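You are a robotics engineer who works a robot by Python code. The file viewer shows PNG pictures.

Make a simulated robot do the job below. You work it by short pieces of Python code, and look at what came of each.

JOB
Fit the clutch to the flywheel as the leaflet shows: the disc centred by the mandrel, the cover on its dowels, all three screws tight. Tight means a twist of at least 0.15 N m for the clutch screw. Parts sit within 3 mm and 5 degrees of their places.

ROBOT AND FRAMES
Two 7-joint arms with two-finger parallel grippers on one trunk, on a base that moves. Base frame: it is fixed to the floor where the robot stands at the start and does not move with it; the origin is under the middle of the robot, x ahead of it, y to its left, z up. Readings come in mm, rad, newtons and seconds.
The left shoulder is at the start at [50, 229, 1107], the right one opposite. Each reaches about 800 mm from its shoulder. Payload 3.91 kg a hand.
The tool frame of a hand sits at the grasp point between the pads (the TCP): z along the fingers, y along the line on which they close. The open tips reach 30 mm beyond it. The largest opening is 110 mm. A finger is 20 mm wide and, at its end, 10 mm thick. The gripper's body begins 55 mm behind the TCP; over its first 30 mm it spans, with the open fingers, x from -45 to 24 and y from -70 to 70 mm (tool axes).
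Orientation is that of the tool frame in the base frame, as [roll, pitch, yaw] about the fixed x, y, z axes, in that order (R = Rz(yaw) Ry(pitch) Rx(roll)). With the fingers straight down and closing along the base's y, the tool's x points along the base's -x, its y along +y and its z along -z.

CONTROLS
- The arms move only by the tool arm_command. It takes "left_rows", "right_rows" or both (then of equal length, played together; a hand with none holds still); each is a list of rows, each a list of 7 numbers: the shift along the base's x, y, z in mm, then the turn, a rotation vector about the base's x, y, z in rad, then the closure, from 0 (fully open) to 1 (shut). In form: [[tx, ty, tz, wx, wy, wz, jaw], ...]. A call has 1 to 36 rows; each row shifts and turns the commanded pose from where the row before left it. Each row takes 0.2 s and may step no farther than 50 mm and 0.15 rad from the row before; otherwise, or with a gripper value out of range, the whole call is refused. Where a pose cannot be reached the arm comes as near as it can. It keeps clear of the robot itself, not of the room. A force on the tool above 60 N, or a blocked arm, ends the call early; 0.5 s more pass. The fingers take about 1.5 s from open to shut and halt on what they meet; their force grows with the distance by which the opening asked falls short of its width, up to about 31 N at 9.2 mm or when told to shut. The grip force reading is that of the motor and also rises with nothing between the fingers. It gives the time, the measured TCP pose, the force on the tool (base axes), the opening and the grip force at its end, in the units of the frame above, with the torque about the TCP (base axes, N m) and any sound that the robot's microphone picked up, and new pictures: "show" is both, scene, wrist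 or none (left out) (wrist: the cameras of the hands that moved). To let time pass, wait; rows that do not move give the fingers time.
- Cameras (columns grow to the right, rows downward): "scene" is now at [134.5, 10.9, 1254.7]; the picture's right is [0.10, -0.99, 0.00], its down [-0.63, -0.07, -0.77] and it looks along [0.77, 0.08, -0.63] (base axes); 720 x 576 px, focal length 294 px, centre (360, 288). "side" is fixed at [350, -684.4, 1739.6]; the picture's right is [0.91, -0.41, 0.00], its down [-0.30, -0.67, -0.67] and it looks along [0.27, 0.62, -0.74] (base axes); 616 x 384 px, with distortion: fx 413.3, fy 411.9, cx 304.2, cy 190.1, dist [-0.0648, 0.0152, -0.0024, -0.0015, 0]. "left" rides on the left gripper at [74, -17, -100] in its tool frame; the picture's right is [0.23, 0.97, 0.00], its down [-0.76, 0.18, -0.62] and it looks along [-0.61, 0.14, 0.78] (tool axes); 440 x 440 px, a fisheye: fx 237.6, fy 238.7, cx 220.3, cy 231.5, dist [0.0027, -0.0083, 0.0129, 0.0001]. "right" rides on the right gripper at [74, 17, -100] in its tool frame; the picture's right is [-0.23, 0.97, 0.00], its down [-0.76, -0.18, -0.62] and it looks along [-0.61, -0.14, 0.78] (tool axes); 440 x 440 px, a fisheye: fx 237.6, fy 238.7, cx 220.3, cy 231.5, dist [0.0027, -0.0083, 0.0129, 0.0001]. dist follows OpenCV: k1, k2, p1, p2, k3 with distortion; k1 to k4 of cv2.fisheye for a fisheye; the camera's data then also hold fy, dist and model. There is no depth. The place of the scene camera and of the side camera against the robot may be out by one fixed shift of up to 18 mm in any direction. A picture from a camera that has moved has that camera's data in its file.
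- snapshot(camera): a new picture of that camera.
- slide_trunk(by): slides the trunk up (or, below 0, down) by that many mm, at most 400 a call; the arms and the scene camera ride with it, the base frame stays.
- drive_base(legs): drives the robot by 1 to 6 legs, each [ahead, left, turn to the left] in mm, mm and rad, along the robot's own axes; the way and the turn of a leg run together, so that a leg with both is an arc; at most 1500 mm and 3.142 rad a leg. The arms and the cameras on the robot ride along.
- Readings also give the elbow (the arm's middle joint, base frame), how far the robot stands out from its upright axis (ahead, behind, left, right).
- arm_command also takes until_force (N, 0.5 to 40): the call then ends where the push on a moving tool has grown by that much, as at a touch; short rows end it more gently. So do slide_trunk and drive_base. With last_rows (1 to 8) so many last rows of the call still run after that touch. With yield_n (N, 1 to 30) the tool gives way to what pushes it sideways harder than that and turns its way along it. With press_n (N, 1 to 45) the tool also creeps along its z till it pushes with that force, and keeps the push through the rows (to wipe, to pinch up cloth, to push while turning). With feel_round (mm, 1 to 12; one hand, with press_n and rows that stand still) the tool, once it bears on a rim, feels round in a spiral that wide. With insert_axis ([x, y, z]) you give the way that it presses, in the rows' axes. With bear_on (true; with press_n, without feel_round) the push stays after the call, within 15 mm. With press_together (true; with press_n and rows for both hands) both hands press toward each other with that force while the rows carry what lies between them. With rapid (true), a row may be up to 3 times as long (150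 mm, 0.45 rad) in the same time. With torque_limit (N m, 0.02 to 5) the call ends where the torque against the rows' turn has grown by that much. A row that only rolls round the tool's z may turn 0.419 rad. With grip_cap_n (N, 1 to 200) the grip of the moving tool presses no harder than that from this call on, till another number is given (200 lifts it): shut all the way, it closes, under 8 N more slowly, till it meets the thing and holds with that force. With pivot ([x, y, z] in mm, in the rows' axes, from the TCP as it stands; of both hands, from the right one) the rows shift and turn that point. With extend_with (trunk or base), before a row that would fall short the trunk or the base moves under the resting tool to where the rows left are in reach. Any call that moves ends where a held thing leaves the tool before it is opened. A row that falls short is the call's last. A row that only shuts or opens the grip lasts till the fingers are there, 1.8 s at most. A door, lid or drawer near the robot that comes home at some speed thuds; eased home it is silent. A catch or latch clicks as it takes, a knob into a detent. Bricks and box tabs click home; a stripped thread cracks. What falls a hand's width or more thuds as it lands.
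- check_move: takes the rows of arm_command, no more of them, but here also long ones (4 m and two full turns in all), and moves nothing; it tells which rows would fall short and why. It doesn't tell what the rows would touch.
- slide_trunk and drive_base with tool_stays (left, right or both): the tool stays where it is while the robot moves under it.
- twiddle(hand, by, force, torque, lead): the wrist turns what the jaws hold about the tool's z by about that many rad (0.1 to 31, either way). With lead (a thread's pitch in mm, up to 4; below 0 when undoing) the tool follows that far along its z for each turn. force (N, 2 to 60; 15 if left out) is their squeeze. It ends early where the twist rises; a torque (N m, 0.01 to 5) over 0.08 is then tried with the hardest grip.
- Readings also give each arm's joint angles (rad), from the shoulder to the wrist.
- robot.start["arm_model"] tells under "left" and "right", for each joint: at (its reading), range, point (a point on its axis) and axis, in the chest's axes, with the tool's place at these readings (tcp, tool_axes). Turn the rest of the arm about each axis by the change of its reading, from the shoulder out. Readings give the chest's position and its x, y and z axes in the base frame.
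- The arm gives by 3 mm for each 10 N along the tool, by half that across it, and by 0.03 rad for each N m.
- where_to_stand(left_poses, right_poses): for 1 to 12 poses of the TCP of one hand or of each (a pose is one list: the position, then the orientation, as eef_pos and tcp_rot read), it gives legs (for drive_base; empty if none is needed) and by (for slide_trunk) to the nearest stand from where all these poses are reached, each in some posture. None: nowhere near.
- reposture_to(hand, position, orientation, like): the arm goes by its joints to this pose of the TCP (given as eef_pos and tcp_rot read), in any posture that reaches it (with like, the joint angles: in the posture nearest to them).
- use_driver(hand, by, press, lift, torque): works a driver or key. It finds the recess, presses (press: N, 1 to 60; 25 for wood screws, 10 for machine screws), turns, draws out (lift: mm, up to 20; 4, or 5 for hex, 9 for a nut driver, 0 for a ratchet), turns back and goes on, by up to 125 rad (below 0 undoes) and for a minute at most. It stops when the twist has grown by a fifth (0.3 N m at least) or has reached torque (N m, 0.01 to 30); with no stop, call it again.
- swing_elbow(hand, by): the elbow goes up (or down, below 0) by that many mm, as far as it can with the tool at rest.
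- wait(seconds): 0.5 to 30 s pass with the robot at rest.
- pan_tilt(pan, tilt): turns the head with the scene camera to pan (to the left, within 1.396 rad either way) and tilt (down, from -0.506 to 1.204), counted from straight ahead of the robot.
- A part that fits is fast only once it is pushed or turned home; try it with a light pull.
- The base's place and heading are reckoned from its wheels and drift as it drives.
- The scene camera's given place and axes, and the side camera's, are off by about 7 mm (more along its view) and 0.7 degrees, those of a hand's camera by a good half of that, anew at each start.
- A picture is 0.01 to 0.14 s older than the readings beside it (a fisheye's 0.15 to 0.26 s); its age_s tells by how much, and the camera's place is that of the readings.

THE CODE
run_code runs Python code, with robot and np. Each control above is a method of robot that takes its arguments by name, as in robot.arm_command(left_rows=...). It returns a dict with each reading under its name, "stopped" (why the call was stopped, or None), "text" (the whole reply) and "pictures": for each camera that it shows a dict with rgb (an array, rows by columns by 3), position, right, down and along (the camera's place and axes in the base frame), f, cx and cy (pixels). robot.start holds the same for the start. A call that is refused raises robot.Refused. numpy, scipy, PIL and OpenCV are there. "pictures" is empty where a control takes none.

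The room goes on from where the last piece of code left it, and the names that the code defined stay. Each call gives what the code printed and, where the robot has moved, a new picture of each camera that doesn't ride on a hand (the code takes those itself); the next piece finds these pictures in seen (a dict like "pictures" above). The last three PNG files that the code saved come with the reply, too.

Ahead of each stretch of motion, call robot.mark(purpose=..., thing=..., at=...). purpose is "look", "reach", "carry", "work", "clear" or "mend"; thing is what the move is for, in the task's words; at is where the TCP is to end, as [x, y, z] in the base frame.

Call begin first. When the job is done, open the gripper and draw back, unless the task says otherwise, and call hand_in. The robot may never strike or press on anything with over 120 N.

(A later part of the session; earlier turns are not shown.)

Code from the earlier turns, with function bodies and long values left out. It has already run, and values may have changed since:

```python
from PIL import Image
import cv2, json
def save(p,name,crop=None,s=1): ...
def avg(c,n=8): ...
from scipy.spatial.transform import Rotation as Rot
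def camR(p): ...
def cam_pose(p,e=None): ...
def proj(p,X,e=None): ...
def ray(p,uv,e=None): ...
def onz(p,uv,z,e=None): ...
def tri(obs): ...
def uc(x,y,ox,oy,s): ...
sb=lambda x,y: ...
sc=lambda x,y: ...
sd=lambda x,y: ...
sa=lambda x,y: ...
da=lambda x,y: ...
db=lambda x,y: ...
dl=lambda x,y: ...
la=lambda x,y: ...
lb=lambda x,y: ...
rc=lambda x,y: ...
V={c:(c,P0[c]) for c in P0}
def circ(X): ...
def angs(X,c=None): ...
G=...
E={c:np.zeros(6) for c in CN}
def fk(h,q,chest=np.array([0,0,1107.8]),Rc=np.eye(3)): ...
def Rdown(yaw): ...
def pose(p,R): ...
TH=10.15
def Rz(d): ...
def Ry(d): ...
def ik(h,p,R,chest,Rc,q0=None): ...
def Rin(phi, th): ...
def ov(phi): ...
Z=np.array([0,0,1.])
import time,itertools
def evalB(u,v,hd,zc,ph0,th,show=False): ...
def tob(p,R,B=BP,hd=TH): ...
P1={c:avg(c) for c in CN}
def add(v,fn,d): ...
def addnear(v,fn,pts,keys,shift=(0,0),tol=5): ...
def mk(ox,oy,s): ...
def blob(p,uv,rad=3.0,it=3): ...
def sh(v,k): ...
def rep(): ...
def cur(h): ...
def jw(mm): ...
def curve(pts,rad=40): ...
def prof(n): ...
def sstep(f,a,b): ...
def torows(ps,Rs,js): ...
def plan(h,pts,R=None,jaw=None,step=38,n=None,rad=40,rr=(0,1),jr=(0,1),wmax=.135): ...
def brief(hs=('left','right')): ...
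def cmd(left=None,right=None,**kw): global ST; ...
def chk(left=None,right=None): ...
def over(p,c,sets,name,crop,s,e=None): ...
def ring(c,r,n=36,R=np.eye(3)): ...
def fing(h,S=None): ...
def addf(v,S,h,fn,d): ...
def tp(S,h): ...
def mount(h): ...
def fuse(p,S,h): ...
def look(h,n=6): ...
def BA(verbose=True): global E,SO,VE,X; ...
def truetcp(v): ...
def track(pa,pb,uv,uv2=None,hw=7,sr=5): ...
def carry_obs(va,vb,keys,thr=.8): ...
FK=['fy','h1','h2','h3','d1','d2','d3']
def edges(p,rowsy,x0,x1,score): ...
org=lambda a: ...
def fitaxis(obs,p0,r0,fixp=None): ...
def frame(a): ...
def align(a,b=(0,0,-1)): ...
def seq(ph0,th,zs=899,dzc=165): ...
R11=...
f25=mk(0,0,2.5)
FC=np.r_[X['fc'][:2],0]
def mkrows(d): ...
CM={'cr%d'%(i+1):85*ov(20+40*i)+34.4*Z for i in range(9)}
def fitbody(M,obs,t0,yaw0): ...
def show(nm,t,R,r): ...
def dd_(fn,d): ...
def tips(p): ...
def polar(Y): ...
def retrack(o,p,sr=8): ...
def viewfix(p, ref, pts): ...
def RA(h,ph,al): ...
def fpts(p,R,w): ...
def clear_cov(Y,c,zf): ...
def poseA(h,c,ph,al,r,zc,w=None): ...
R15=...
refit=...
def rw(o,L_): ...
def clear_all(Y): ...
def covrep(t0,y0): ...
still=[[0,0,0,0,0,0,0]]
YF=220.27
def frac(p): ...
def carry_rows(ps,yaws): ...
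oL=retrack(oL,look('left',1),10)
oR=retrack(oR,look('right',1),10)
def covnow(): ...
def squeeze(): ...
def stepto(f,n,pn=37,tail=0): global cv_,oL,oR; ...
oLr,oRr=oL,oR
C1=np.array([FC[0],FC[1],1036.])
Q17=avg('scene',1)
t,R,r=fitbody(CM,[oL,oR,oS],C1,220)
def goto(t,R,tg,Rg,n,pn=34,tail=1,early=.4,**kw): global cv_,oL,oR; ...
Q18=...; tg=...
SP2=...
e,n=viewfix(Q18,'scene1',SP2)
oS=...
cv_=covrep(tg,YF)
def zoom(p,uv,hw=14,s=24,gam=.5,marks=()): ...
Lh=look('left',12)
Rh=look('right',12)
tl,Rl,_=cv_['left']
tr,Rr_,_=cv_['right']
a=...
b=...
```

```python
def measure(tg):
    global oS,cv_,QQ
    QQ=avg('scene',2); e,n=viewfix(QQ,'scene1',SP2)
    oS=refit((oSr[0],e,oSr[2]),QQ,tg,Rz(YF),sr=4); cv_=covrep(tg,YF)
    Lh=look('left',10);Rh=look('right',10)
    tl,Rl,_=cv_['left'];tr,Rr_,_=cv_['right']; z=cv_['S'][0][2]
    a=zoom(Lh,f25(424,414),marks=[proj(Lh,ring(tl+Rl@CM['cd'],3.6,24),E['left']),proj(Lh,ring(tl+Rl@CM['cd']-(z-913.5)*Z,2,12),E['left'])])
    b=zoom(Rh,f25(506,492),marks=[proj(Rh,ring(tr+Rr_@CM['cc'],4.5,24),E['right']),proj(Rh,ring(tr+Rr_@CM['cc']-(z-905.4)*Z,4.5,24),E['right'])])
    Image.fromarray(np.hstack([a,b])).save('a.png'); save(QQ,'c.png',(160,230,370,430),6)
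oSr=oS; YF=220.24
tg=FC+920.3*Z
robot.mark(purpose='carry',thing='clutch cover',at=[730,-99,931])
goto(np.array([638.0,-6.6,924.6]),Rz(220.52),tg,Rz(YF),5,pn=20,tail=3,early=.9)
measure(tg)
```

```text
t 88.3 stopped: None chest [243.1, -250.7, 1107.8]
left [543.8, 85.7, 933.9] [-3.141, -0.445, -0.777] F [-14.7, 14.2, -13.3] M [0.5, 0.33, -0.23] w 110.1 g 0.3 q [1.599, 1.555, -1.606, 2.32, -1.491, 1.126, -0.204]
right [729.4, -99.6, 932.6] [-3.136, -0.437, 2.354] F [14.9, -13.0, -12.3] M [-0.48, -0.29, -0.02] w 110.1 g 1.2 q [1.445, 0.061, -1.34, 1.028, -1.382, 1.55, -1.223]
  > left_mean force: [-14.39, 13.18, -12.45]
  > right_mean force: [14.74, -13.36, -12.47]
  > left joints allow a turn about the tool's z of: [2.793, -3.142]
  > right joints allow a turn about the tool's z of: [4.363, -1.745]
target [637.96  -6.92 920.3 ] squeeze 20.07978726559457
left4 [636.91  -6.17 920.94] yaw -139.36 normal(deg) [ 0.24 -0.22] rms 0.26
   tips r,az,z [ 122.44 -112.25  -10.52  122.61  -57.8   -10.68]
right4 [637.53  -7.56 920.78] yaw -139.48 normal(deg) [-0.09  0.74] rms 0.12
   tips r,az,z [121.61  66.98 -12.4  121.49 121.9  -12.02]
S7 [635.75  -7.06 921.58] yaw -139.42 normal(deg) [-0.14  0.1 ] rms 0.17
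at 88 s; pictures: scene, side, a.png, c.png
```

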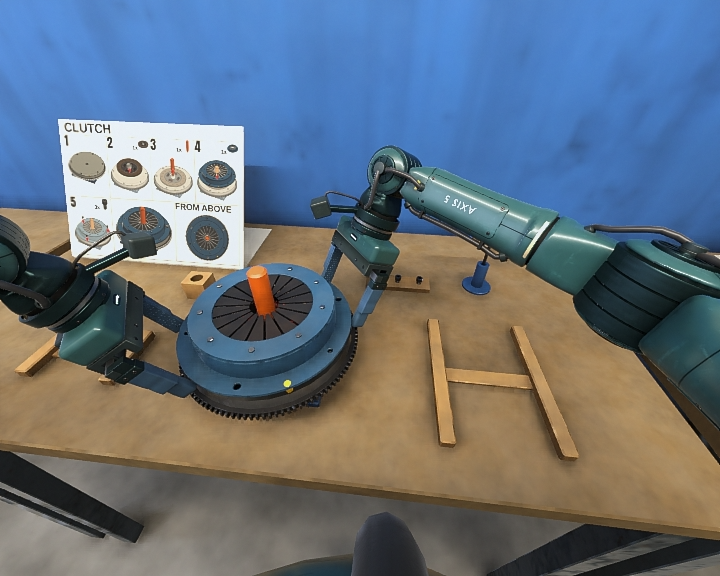

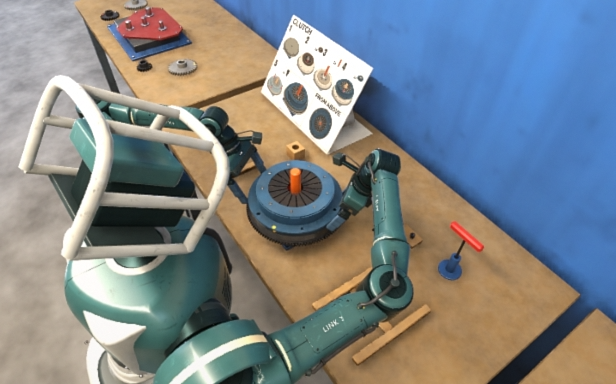

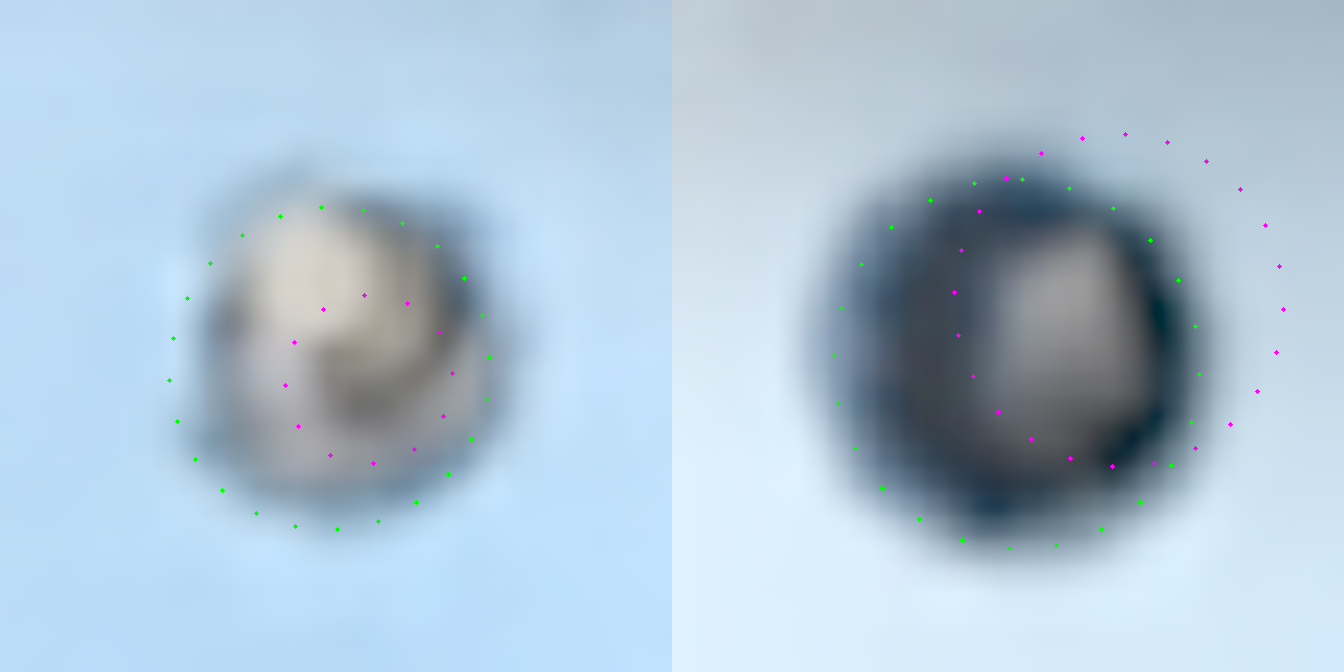

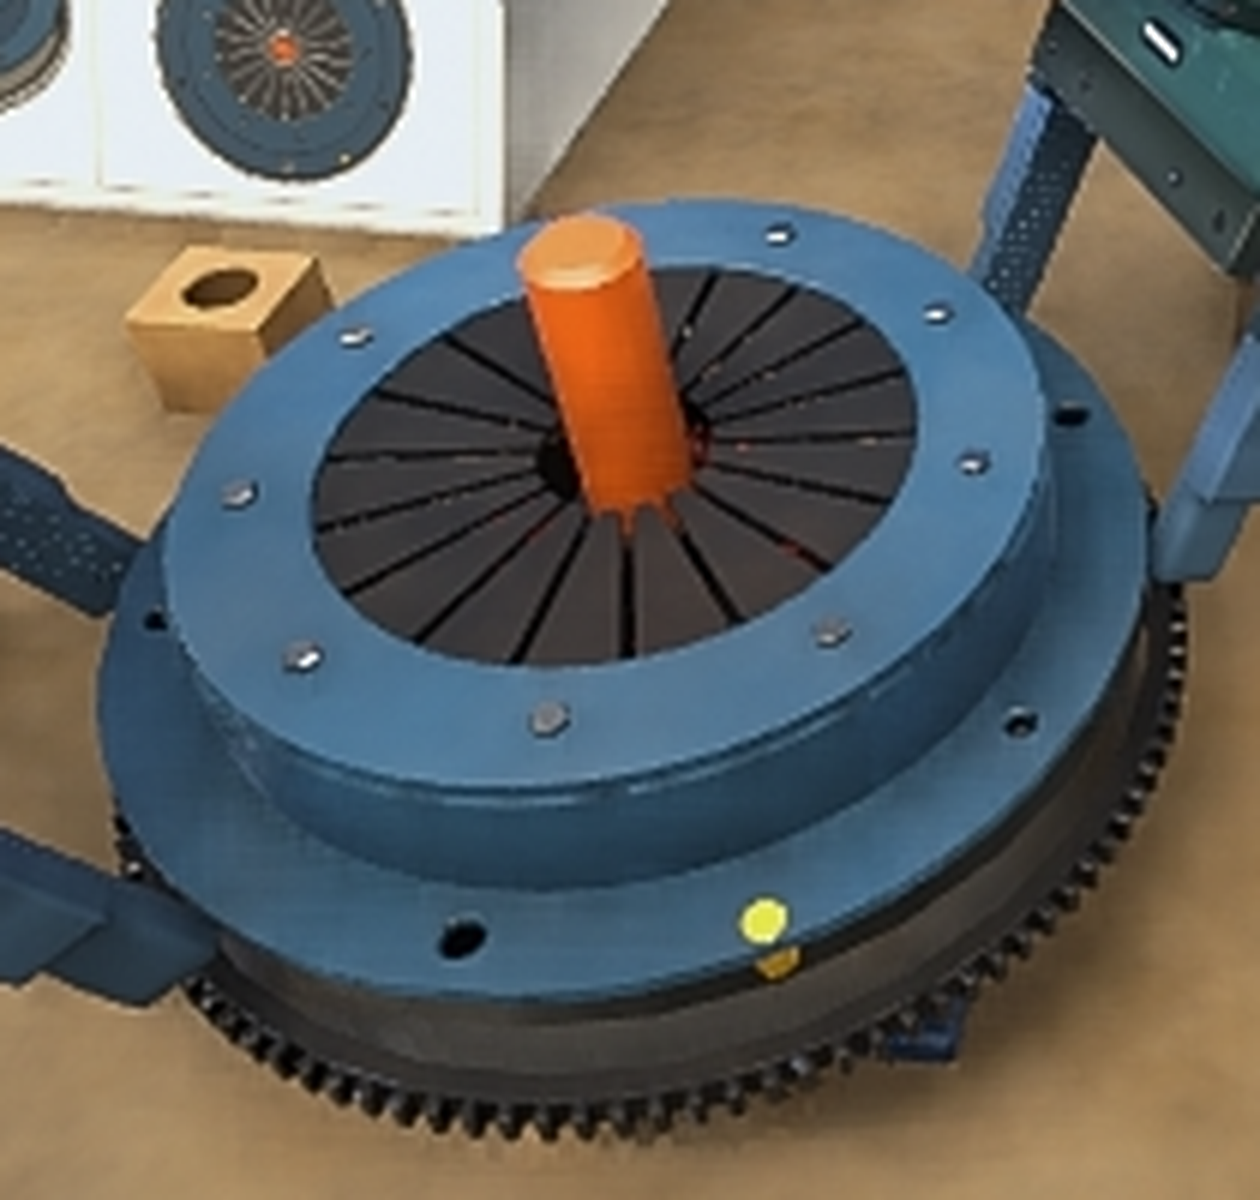

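```python
oSr=(QQ,oS[1],dd_(mk(160,230,6),{'cy':(765,921),'ca':(463,938),'cb':(1020,722),'cc':(1071,413),'cr1':(830,630),'cr2':(973,461),'cr3':(936,313),'cr4':(779,233),'cr6':(355,335),'cr7':(238,492),'cr8':(302,655),'cr9':(549,717)}))
show('S',*fitbody(CM,[oSr],tg,YF))
tg=FC+917.5*Z
goto(np.array([637.1,-6.8,920.8]),Rz(220.52),tg,Rz(YF),4,pn=19,tail=1,early=.5)
measure(tg)
```

```text
S [636.3  -6.5 920.6] yaw -139.39 normal(deg) [-0.09  0.02] rms 0.21
t 89.6 stopped: None chest [243.1, -250.7, 1107.9]
left [545.9, 85.9, 929.9] [-3.138, -0.446, -0.783] F [-13.8, 11.7, -11.4] M [0.49, 0.26, -0.29] w 110.1 g 0.6 q [1.592, 1.55, -1.609, 2.311, -1.494, 1.121, -0.215]
right [729.1, -98.9, 930.4] [-3.141, -0.439, 2.348] F [15.8, -10.8, -8.9] M [-0.64, -0.03, 0.03] w 110.1 g 1.1 q [1.44, 0.066, -1.34, 1.035, -1.384, 1.541, -1.218]
  > left joints allow a turn about the tool's z of: [2.793, -3.142]
  > right joints allow a turn about the tool's z of: [4.363, -1.745]
target [637.96  -6.92 917.5 ] squeeze 18.411411459549146
right4 [637.95  -6.91 918.86] yaw -139.92 normal(deg) [-0.35  0.64] rms 0.11
   tips r,az,z [121.5   66.96 -12.56 121.39 121.94 -12.17]
S8 [637.56  -6.24 917.94] yaw -139.76 normal(deg) [-0.2  -0.02] rms 0.23
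Traceback (most recent call last):
  File "code60", line 6, in <module>
    measure(tg)
    ~~~~~~~^^^^
  File "code59", line 7, in measure
    tl,Rl,_=cv_['left'];tr,Rr_,_=cv_['right']; z=cv_['S'][0][2]
            ~~~^^^^^^^^
KeyError: 'left'
at 90 s; pictures: scene, side
```

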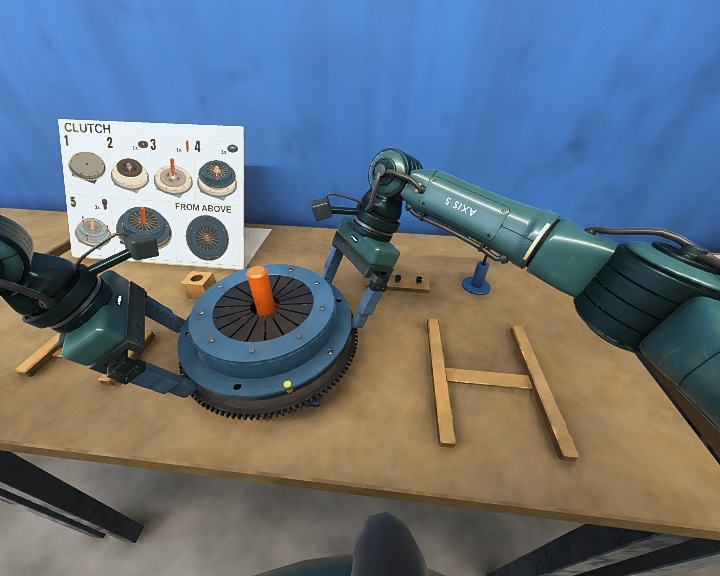

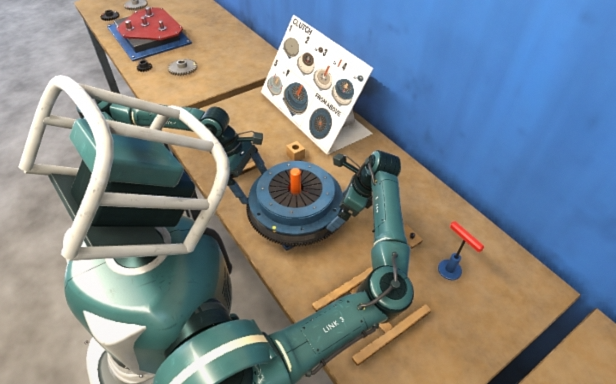

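```python
Lh=look('left',10);Rh=look('right',10)
Image.fromarray(np.hstack([zoom(Lh,f25(424,414),gam=.8),zoom(Rh,f25(506,492))])).save('a.png'); save(QQ,'c.png',(160,230,370,430),6)
Image.fromarray(np.hstack([cv2.resize(p['rgb'][:300],None,fx=1.8,fy=1.8,interpolation=cv2.INTER_CUBIC) for p in(Lh,Rh)])).save('b.png')
```

```text
at 90 s; pictures: a.png, c.png, b.png
```

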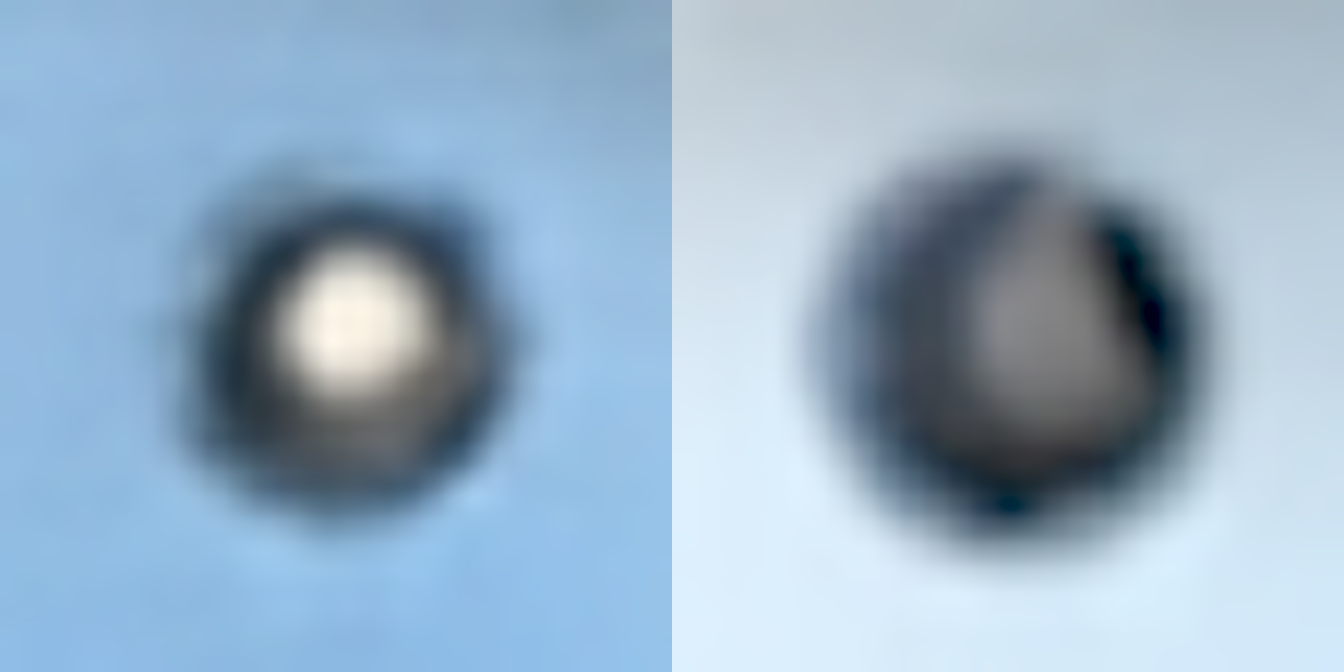

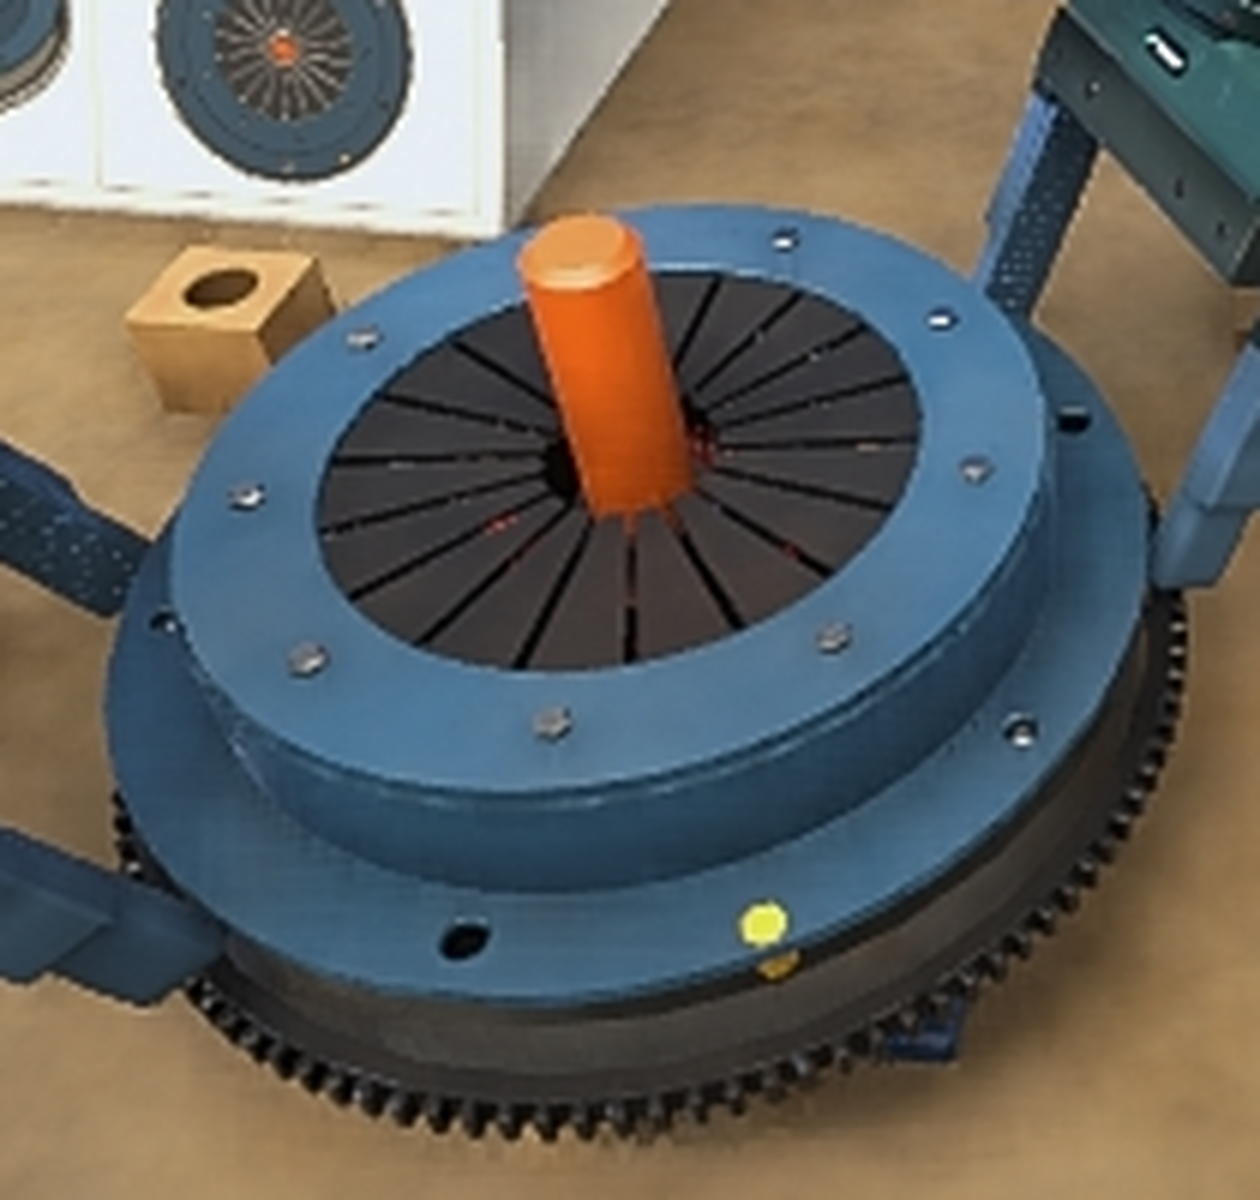

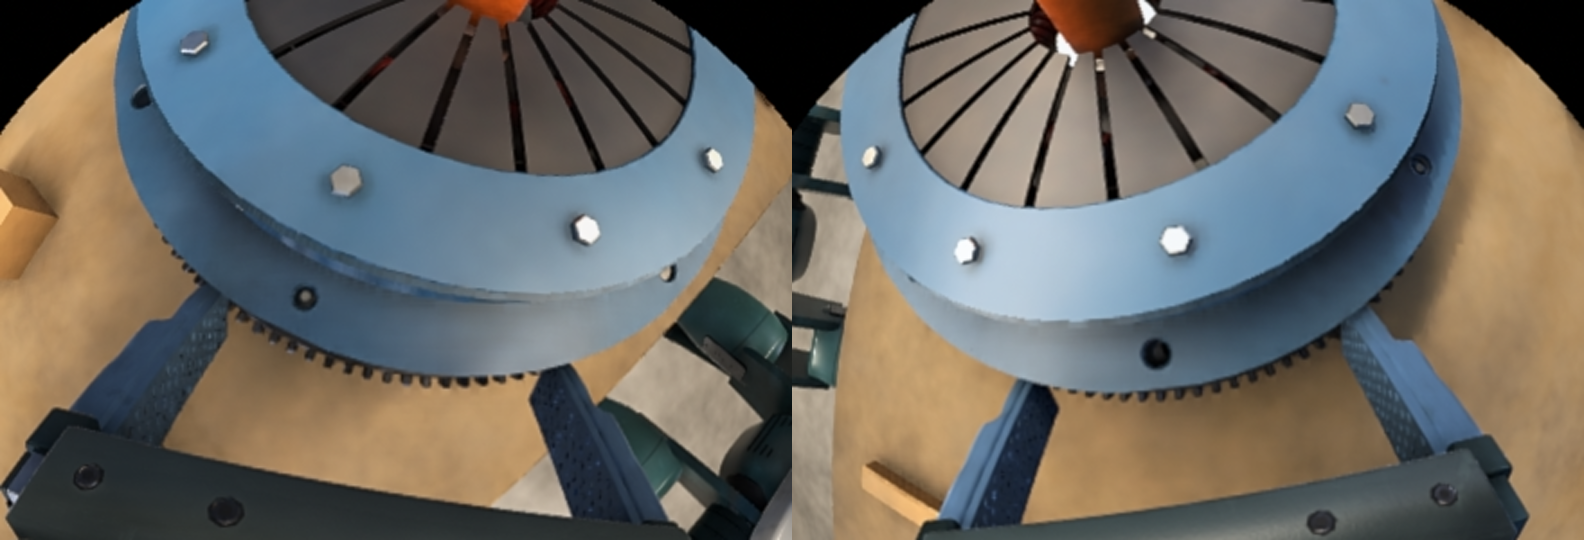

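```python
o=ov(135)
robot.mark(purpose='carry',thing='clutch cover',at=[734,-103,930])
seq_=[(1.5,-.3)]*2+[(1,-.45)]*11+[(1.5,-.2),(2,0)]
cmd(left=[[*map(float,a*o+(b*1.15)*Z),0,0,0,0] for a,b in seq_],right=[[*map(float,-a*o+b*Z),0,0,0,0] for a,b in seq_])
Lh=look('left',6);Rh=look('right',6); QQ=avg('scene',2)
save(QQ,'c.png',(160,230,370,430),6);save(Lh,'a.png',(0,0,440,330),2.5);save(Rh,'b.png',(0,0,440,330),2.5)
```

```text
t 93.1 stopped: None chest [242.0, -251.2, 1107.4]
left [536.6, 94.3, 930.9] [-3.135, -0.479, -0.779] F [0.6, -0.7, -0.2] M [0.02, -0.01, 0.0] w 109.9 g 0.1 q [1.578, 1.609, -1.609, 2.316, -1.471, 1.084, -0.276]
right [732.2, -105.4, 930.0] [3.131, -0.468, 2.371] F [-0.1, 0.5, 0.1] M [-0.02, 0.03, -0.02] w 109.8 g 0.0 q [1.431, 0.082, -1.33, 1.023, -1.368, 1.541, -1.264]
  > left joints allow a turn about the tool's z of: [2.618, -3.142]
  > right joints allow a turn about the tool's z of: [4.363, -1.745]
at 93 s; pictures: scene, side, c.png, a.png, b.png
```

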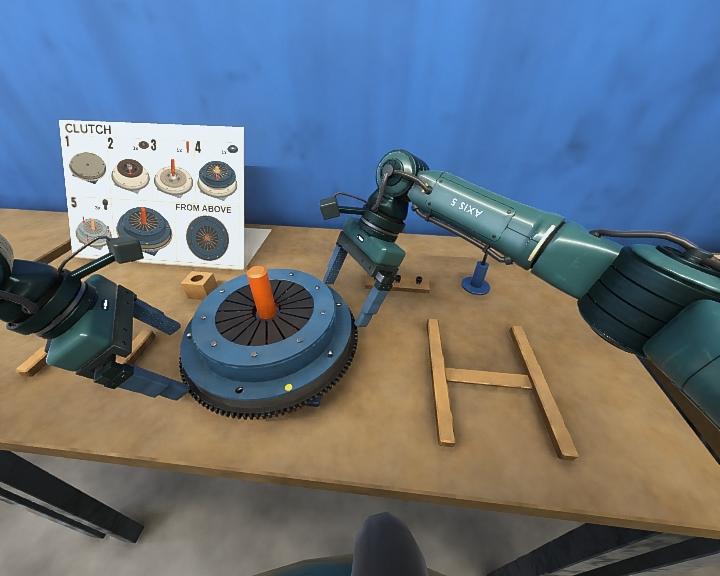

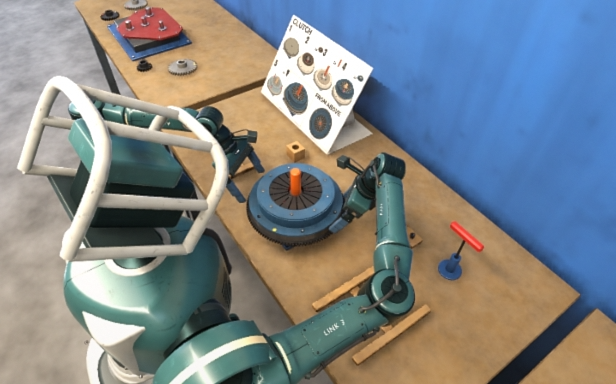

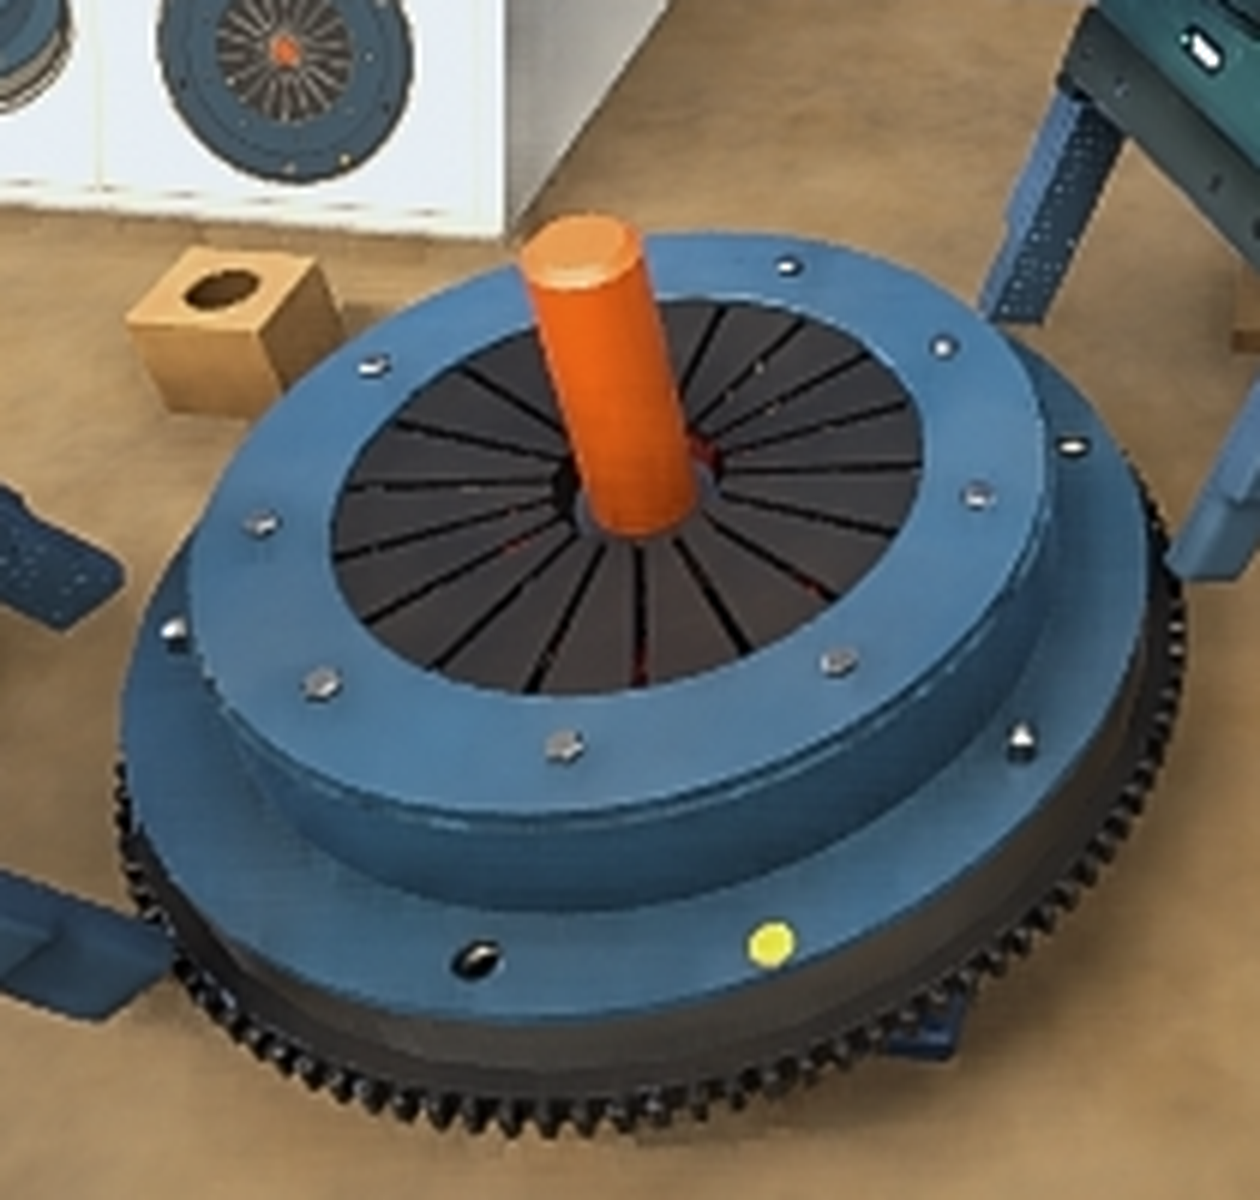

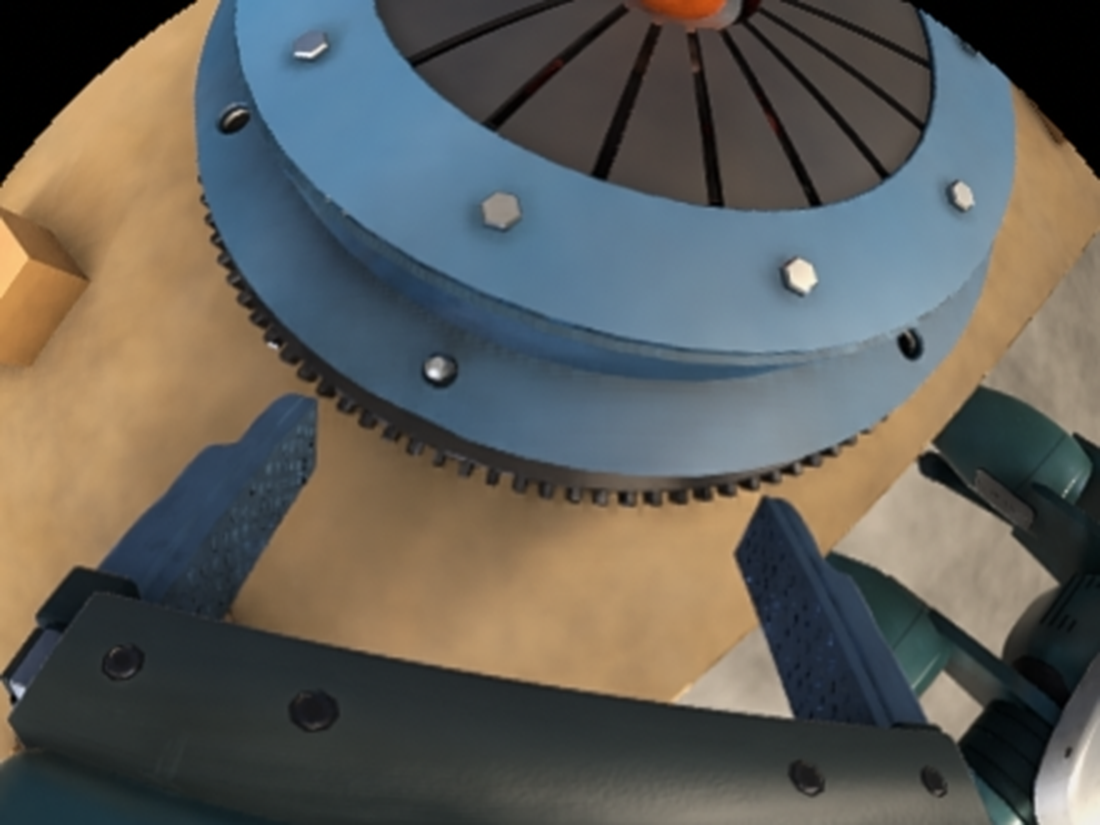

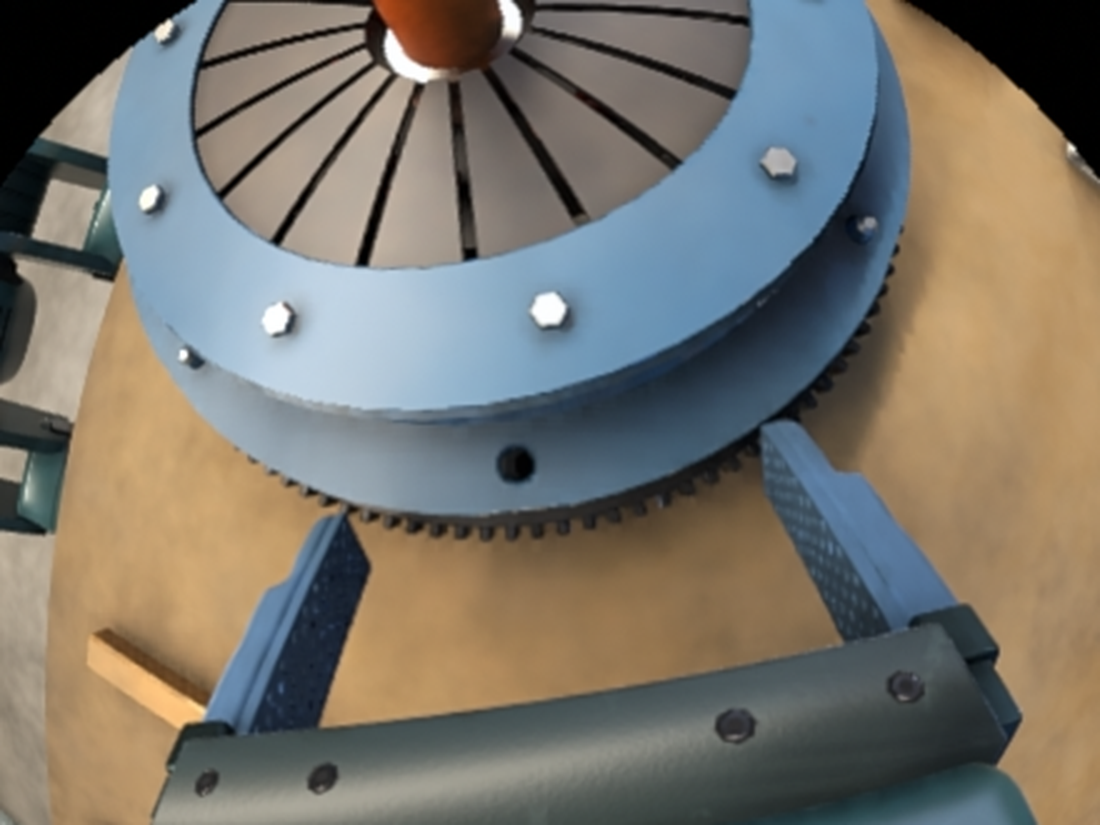

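```python
L19,R19,Q19=Lh,Rh,QQ
V['left19']=('left',L19);V['right19']=('right',R19);V['scene19']=('scene',Q19);V['right15']=('right',R15)
add('left19',f25,{'n7':(502,211),'n8':(799,275),'n9':(961,195),'n6':(310,45),'nf':(233,119),'na':(909,344),'d1':(438,369)})
add('right19',f25,{'n3':(550,310),'n4':(779,162),'n2':(278,319),'n1':(151,198),'n9':(165,31),'nc':(516,464),'d3':(869,225),'d2':(185,355)})
add('scene19',mk(160,230,6),{'na':(476,959),'nc':(1073,445),'n1':(837,661),'n2':(978,495),'n3':(943,346),'n4':(789,266),'n6':(372,365),'n7':(260,522),'n8':(321,682),'n9':(564,745),'d1':(174,629),'d2':(1021,738),'lf2':(503,237)})
G['ntop']=['n%d'%i for i in range(1,10)]; G['nfl']=['na','nc']
add('right15',f25,{'s3':(59,324),'s2':(63,377),'s1':(66,422)})
BA(['fc','na','nc','n3','s1','s2','s3','kh','kl','kr']); print(circ([X[k] for k in G['ntop'] if k in X]))
save(R15,'a.png',(5,95,65,190),12); save(P1['scene'],'b.png',(455,212,530,300),12); save(avg('scene',6),'c.png',(360,265,440,300),14)
ch=np.array([242,-251,0])
for z in(780,850,900): print(z,(onz(R11,[f25(0,680),f25(40,750),f25(72,820),f25(75,640),f25(120,720)],z,E['right'])-ch)@Rz(9.9))
```

```text
scene [ 4.45 10.92  7.1 ] [ -5.46   6.96 -12.46] +- [0.65 0.82 0.8  1.21 1.18 1.03]
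side [5.43 2.14 5.95] [ 4.9   3.3  -4.84] +- [1.95 2.3  1.65 2.11 1.89 1.71]
left [2.07 2.15 7.42] [-2.    2.56 -7.23] +- [0.23 0.36 0.76 1.32 1.1  1.01]
right [-0.94 -0.77 -3.82] [-2.68  1.83  5.58] +- [0.34 0.41 0.81 1.59 1.34 1.17]
cost 157.1512372260225 545 {0: array([-3.84,  4.23, -0.11])} pad 0.8497828738292811 30.018346774527757 fing res 1.413052332586261
fc [637.87  -7.05 905.19] [0.42 0.4  0.84] {'scene': 0.2, 'side': 0.3, 'left': 0.2, 'scene1': 0.2, 'left1': 0.3}
s1 [ 867.57 -123.21  861.5 ] [0.85 0.63 0.95] {'scene': 0.1, 'side': 0.1, 'scene1': 0.6, 'left1': 0.7, 'right15': 0.2}
s2 [ 875.7  -167.12  861.48] [0.9  0.71 0.95] {'scene': 0.1, 'side': 0.1, 'scene1': 0.5, 'right15': 0.5}
s3 [ 883.97 -211.5   861.52] [0.85 0.64 0.95] {'scene': 0.2, 'side': 0.0, 'scene1': 0.5, 'right1': 0.3, 'right15': 0.3}
kl [ 913.94 -287.07  982.86] [2.5  1.14 1.84] {'scene': 0.2, 'side': 0.2, 'scene1': 0.1}
kr [ 926.35 -377.78  985.84] [2.32 1.17 1.75] {'scene': 0.2, 'side': 0.3, 'scene1': 0.1}
kh [ 921.25 -331.59  900.22] [1.   0.59 1.08] {'scene': 0.0, 'side': 0.2, 'scene1': 0.2}
na [526.67 -26.31 908.38] [0.4  0.45 0.88] {'left19': 0.1, 'scene19': 0.2}
n3 [703.   -61.15 943.36] [0.42 0.38 0.85] {'right19': 0.1, 'scene19': 0.3}
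nc [710.2  -93.18 908.59] [0.43 0.39 0.91] {'right19': 0.1, 'scene19': 0.4}
(array([637.78,  -6.88]), np.float64(84.88290114697065), np.float64(0.07751333571073149))
780 [[ -39.89   16.38  780.  ]
 [ -53.68  -49.04  780.  ]
 [ -86.28 -101.14  780.  ]
 [  72.52  -49.16  780.  ]
 [  55.93 -109.68  780.  ]]
850 [[  69.65  -56.44  850.  ]
 [  59.55 -104.36  850.  ]
 [  35.67 -142.51  850.  ]
 [ 151.97 -104.44  850.  ]
 [ 139.82 -148.77  850.  ]]
900 [[ 147.89 -108.46  900.  ]
 [ 140.43 -143.87  900.  ]
 [ 122.78 -172.06  900.  ]
 [ 208.72 -143.93  900.  ]
 [ 199.75 -176.68  900.  ]]
at 93 s; pictures: a.png, b.png, c.png
```

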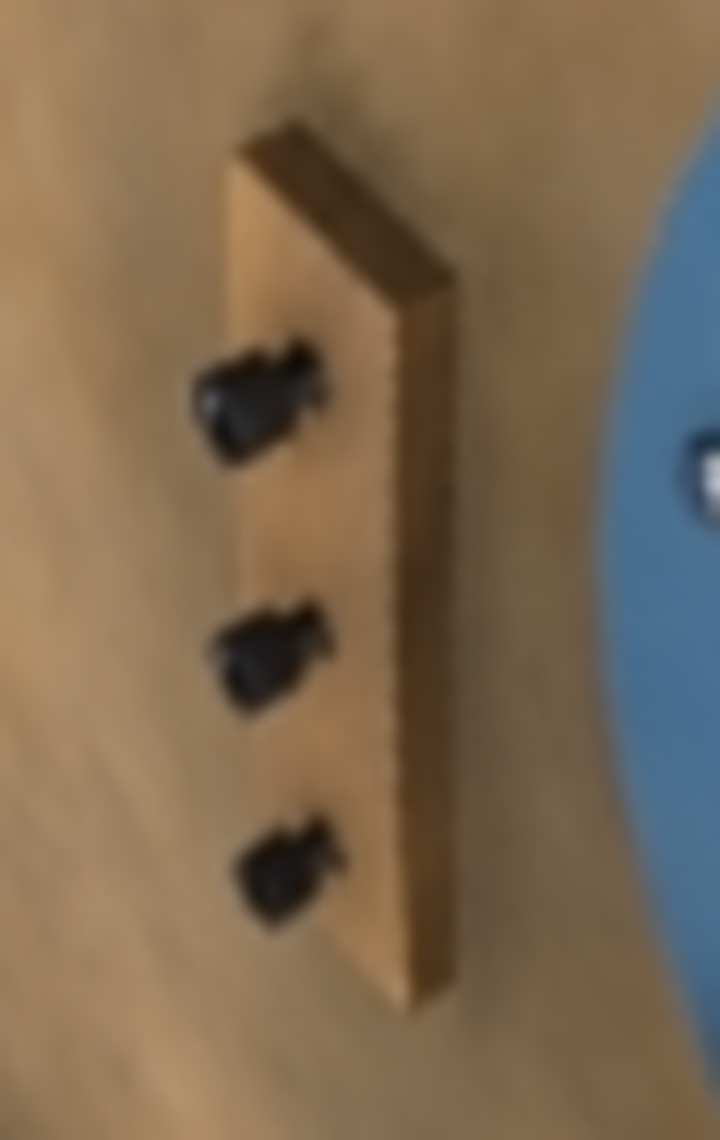

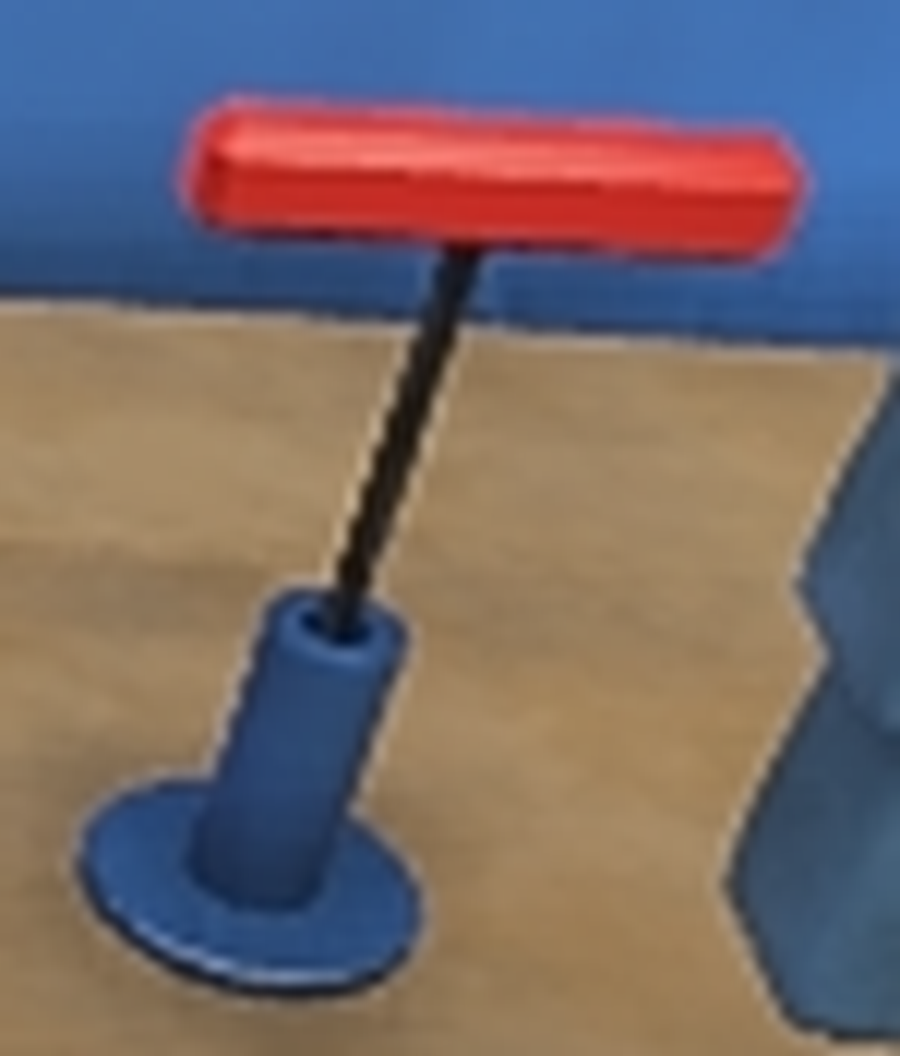

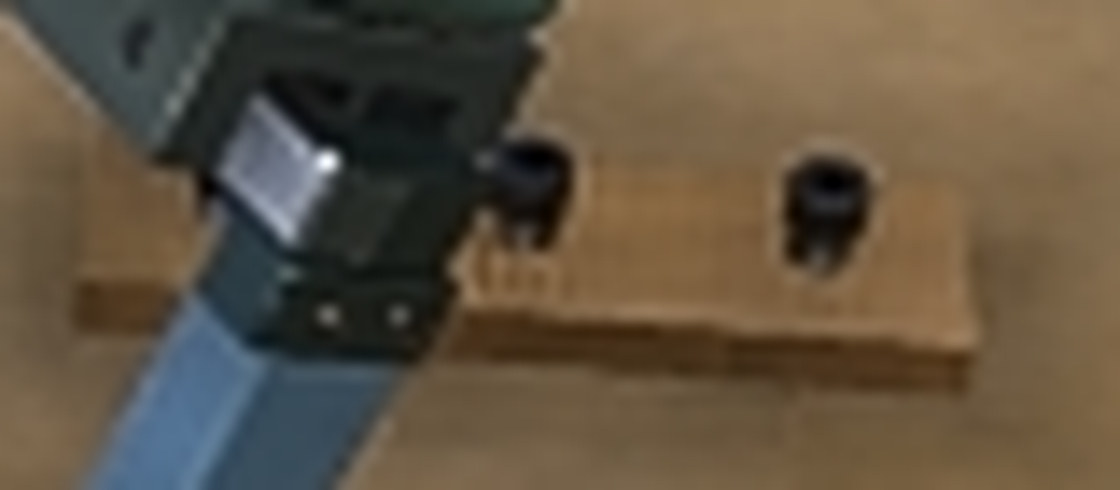

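```python
FC=np.r_[X['fc'][:2],0]
HO={k:FC+112.8*ov(a)+908.5*Z for k,a in(('h1',190.25),('h2',310.25),('h3',70.25))}
def ikg(h,p,yaw,ch,Rc):
    best=None
    for q7 in(-1.5,1.5):
        q,e,mg=ik(h,np.array(p,float),Rdown(yaw),ch,Rc,np.array([1.7,.3,-1.6,1.3,-1.3,1.5,q7]))
        if best is None or e<best[1]: best=(q,e,mg)
        if e<.1: break
    return best
TT=[('s1',[867.6,-123,885],-100),('s3',[884,-211,885],-100),('key',[921,-332,1000],-80),('keyup',[921,-332,1075],-80),('h1',[*HO['h1'][:2],950],-40),('h1k',[*HO['h1'][:2],1100],-60),('h2k',[*HO['h2'][:2],1100],-80),('h3',[*HO['h3'][:2],950],-100),('h3k',[*HO['h3'][:2],1110],-80)]
def evalC(u,v,hd,zc=1108,show=False):
    ch=Rz(TH)@np.array([u,v,zc]); w=9
    for nm,p,y in TT:
        q,e,mg=ikg('right',p,y,ch,Rz(hd)); m=min(mg,q[3]-.55)-e*.05; w=min(w,m)
        if show: print(nm,q,round(m,2))
    return w
print('now u,v',Rz(-TH)@np.array([242,-251,0]))
res=[(round(evalC(u,v,hd),2),u,v,hd) for u,v,hd in itertools.product((215,240),(-230,-190,-150),(10,22,34))]
res.sort(reverse=True); print(res); evalC(*res[0][1:],show=True)
```

```text
now u,v [ 193.98 -289.72    0.  ]
[(np.float64(0.28), 240, -190, 22), (np.float64(0.27), 240, -150, 22), (np.float64(0.27), 215, -190, 22), (np.float64(0.26), 215, -150, 22), (np.float64(0.22), 215, -230, 34), (np.float64(0.2), 240, -230, 34), (np.float64(0.2), 215, -190, 34), (np.float64(0.17), 240, -190, 34), (np.float64(0.17), 215, -150, 34), (np.float64(0.14), 240, -230, 22), (np.float64(0.12), 240, -150, 34), (np.float64(0.1), 240, -150, 10), (np.float64(0.05), 215, -230, 22), (np.float64(-0.12), 240, -190, 10), (np.float64(-0.51), 215, -150, 10), (np.float64(-0.58), 215, -190, 10), (np.float64(-1.39), 240, -230, 10), (np.float64(-1.8), 215, -230, 10)]
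s1 [ 1.61  0.57 -1.75  1.27 -1.49  1.43 -0.31] 0.58
s3 [ 1.61  0.79 -1.74  1.36 -1.51  1.44 -0.45] 0.57
key [ 1.93  0.94 -1.89  1.2  -1.37  1.62 -1.13] 0.39
keyup [ 2.12  0.86 -2.01  1.09 -1.26  1.72 -1.18] 0.28
h1 [ 1.92  0.21 -1.74  2.11 -1.32  1.32 -0.22] 0.41
h1k [ 2.3   0.25 -1.63  1.93 -0.86  1.46 -0.1 ] 0.55
h2k [ 2.26  0.54 -1.88  1.69 -0.99  1.57 -0.3 ] 0.43
h3 [ 1.78 -0.02 -1.76  1.26 -1.31  1.45  0.23] 0.38
h3k [ 2.15 -0.1  -1.83  1.03 -0.92  1.62 -0.3 ] 0.3
at 93 s; pictures: none, as the robot has not moved
```

```python
pl,_=cur('left');pr,_=cur('right')
n=8
rl_=plan('left',[pl+[-8,8,30],pl+[-30,30,70]],n=n)
rr_=plan('right',[pr+[8,-8,32],[790,-135,975]],Rot.from_rotvec(.55*Rot.from_matrix(Rdown(-110)@cur('right')[1].T).as_rotvec()).as_matrix()@cur('right')[1],jw(27),n=n,rr=(.2,1),jr=(.3,1))
print(np.linalg.norm(np.array(rr_)[:,3:6],axis=1).max())
while np.linalg.norm(np.array(rr_)[:,3:6],axis=1).max()>.148:
    n+=1
    rl_=plan('left',[pl+[-8,8,30],pl+[-30,30,70]],n=n)
    rr_=plan('right',[pr+[8,-8,32],[790,-135,975]],Rot.from_rotvec(.45*Rot.from_matrix(Rdown(-110)@cur('right')[1].T).as_rotvec()).as_matrix()@cur('right')[1],jw(27),n=n,rr=(.2,1),jr=(.3,1))
if 'every row' in chk(left=rl_,right=rr_):
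    robot.mark(purpose='clear',thing='clutch cover',at=[790,-135,975])
    cmd(left=rl_,right=rr_)
    d=Rz(TH)@np.array([222,-180,0])-np.array([242,-251,0]); leg=Rz(-(9.9+22)/2)@d
    robot.mark(purpose='reach',thing='clutch screw',at=[867.6,-123.2,905])
    ST=robot.drive_base(legs=[[float(leg[0]),float(leg[1]),float(np.radians(12.1))]],tool_stays='right'); brief(); print(ST['robot x, y, heading'])
    R20=look('right');L20=look('left');Q20=avg('scene',3)
    sets=[[X[k] for k in G['ntop'] if k in X]+[X[k] for k in('s1','s2','s3','kh','na','nc')]]
    over(R20,'right',sets,'a.png',(0,0,440,330),2.5);over(Q20,'scene',sets,'b.png',(280,210,720,440),3.3)
```

```text
0.1581622155449399
check: every row is in reach
t 95.4 stopped: None chest [241.9, -251.2, 1107.5]
left [507.0, 124.8, 1001.3] [-3.135, -0.479, -0.781] F [0.0, -0.2, -0.1] M [-0.01, 0.03, 0.02] w 109.9 g 0.1 q [1.686, 1.738, -1.429, 2.3, -1.243, 1.325, -0.379]
right [789.9, -134.4, 974.2] [-3.072, -0.261, 1.828] F [-0.7, 0.4, 0.6] M [-0.03, -0.02, -0.05] w 26.4 g 0.0 q [1.585, 0.073, -1.389, 0.904, -1.436, 1.597, -0.817]
  > left joints allow a turn about the tool's z of: [2.618, -3.316]
  > right joints allow a turn about the tool's z of: [3.84, -2.094]
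t 98.3 stopped: None chest [250.4, -138.6, 1106.7]
left [430.4, 283.7, 1000.6] [-3.136, -0.478, -0.566] F [0.5, -0.9, 0.1] M [-0.01, 0.02, 0.02] w 109.9 g 0.0 q [1.686, 1.738, -1.429, 2.3, -1.244, 1.325, -0.377]
right [790.6, -133.9, 975.3] [-3.071, -0.264, 1.834] F [0.5, 0.1, 0.8] M [0.01, 0.01, -0.02] w 26.4 g 0.1 q [1.513, 0.792, -1.325, 1.557, -1.395, 1.616, -0.674]
[252.6, -138.6, 0.386]
at 98 s; pictures: scene, side, a.png, b.png
```

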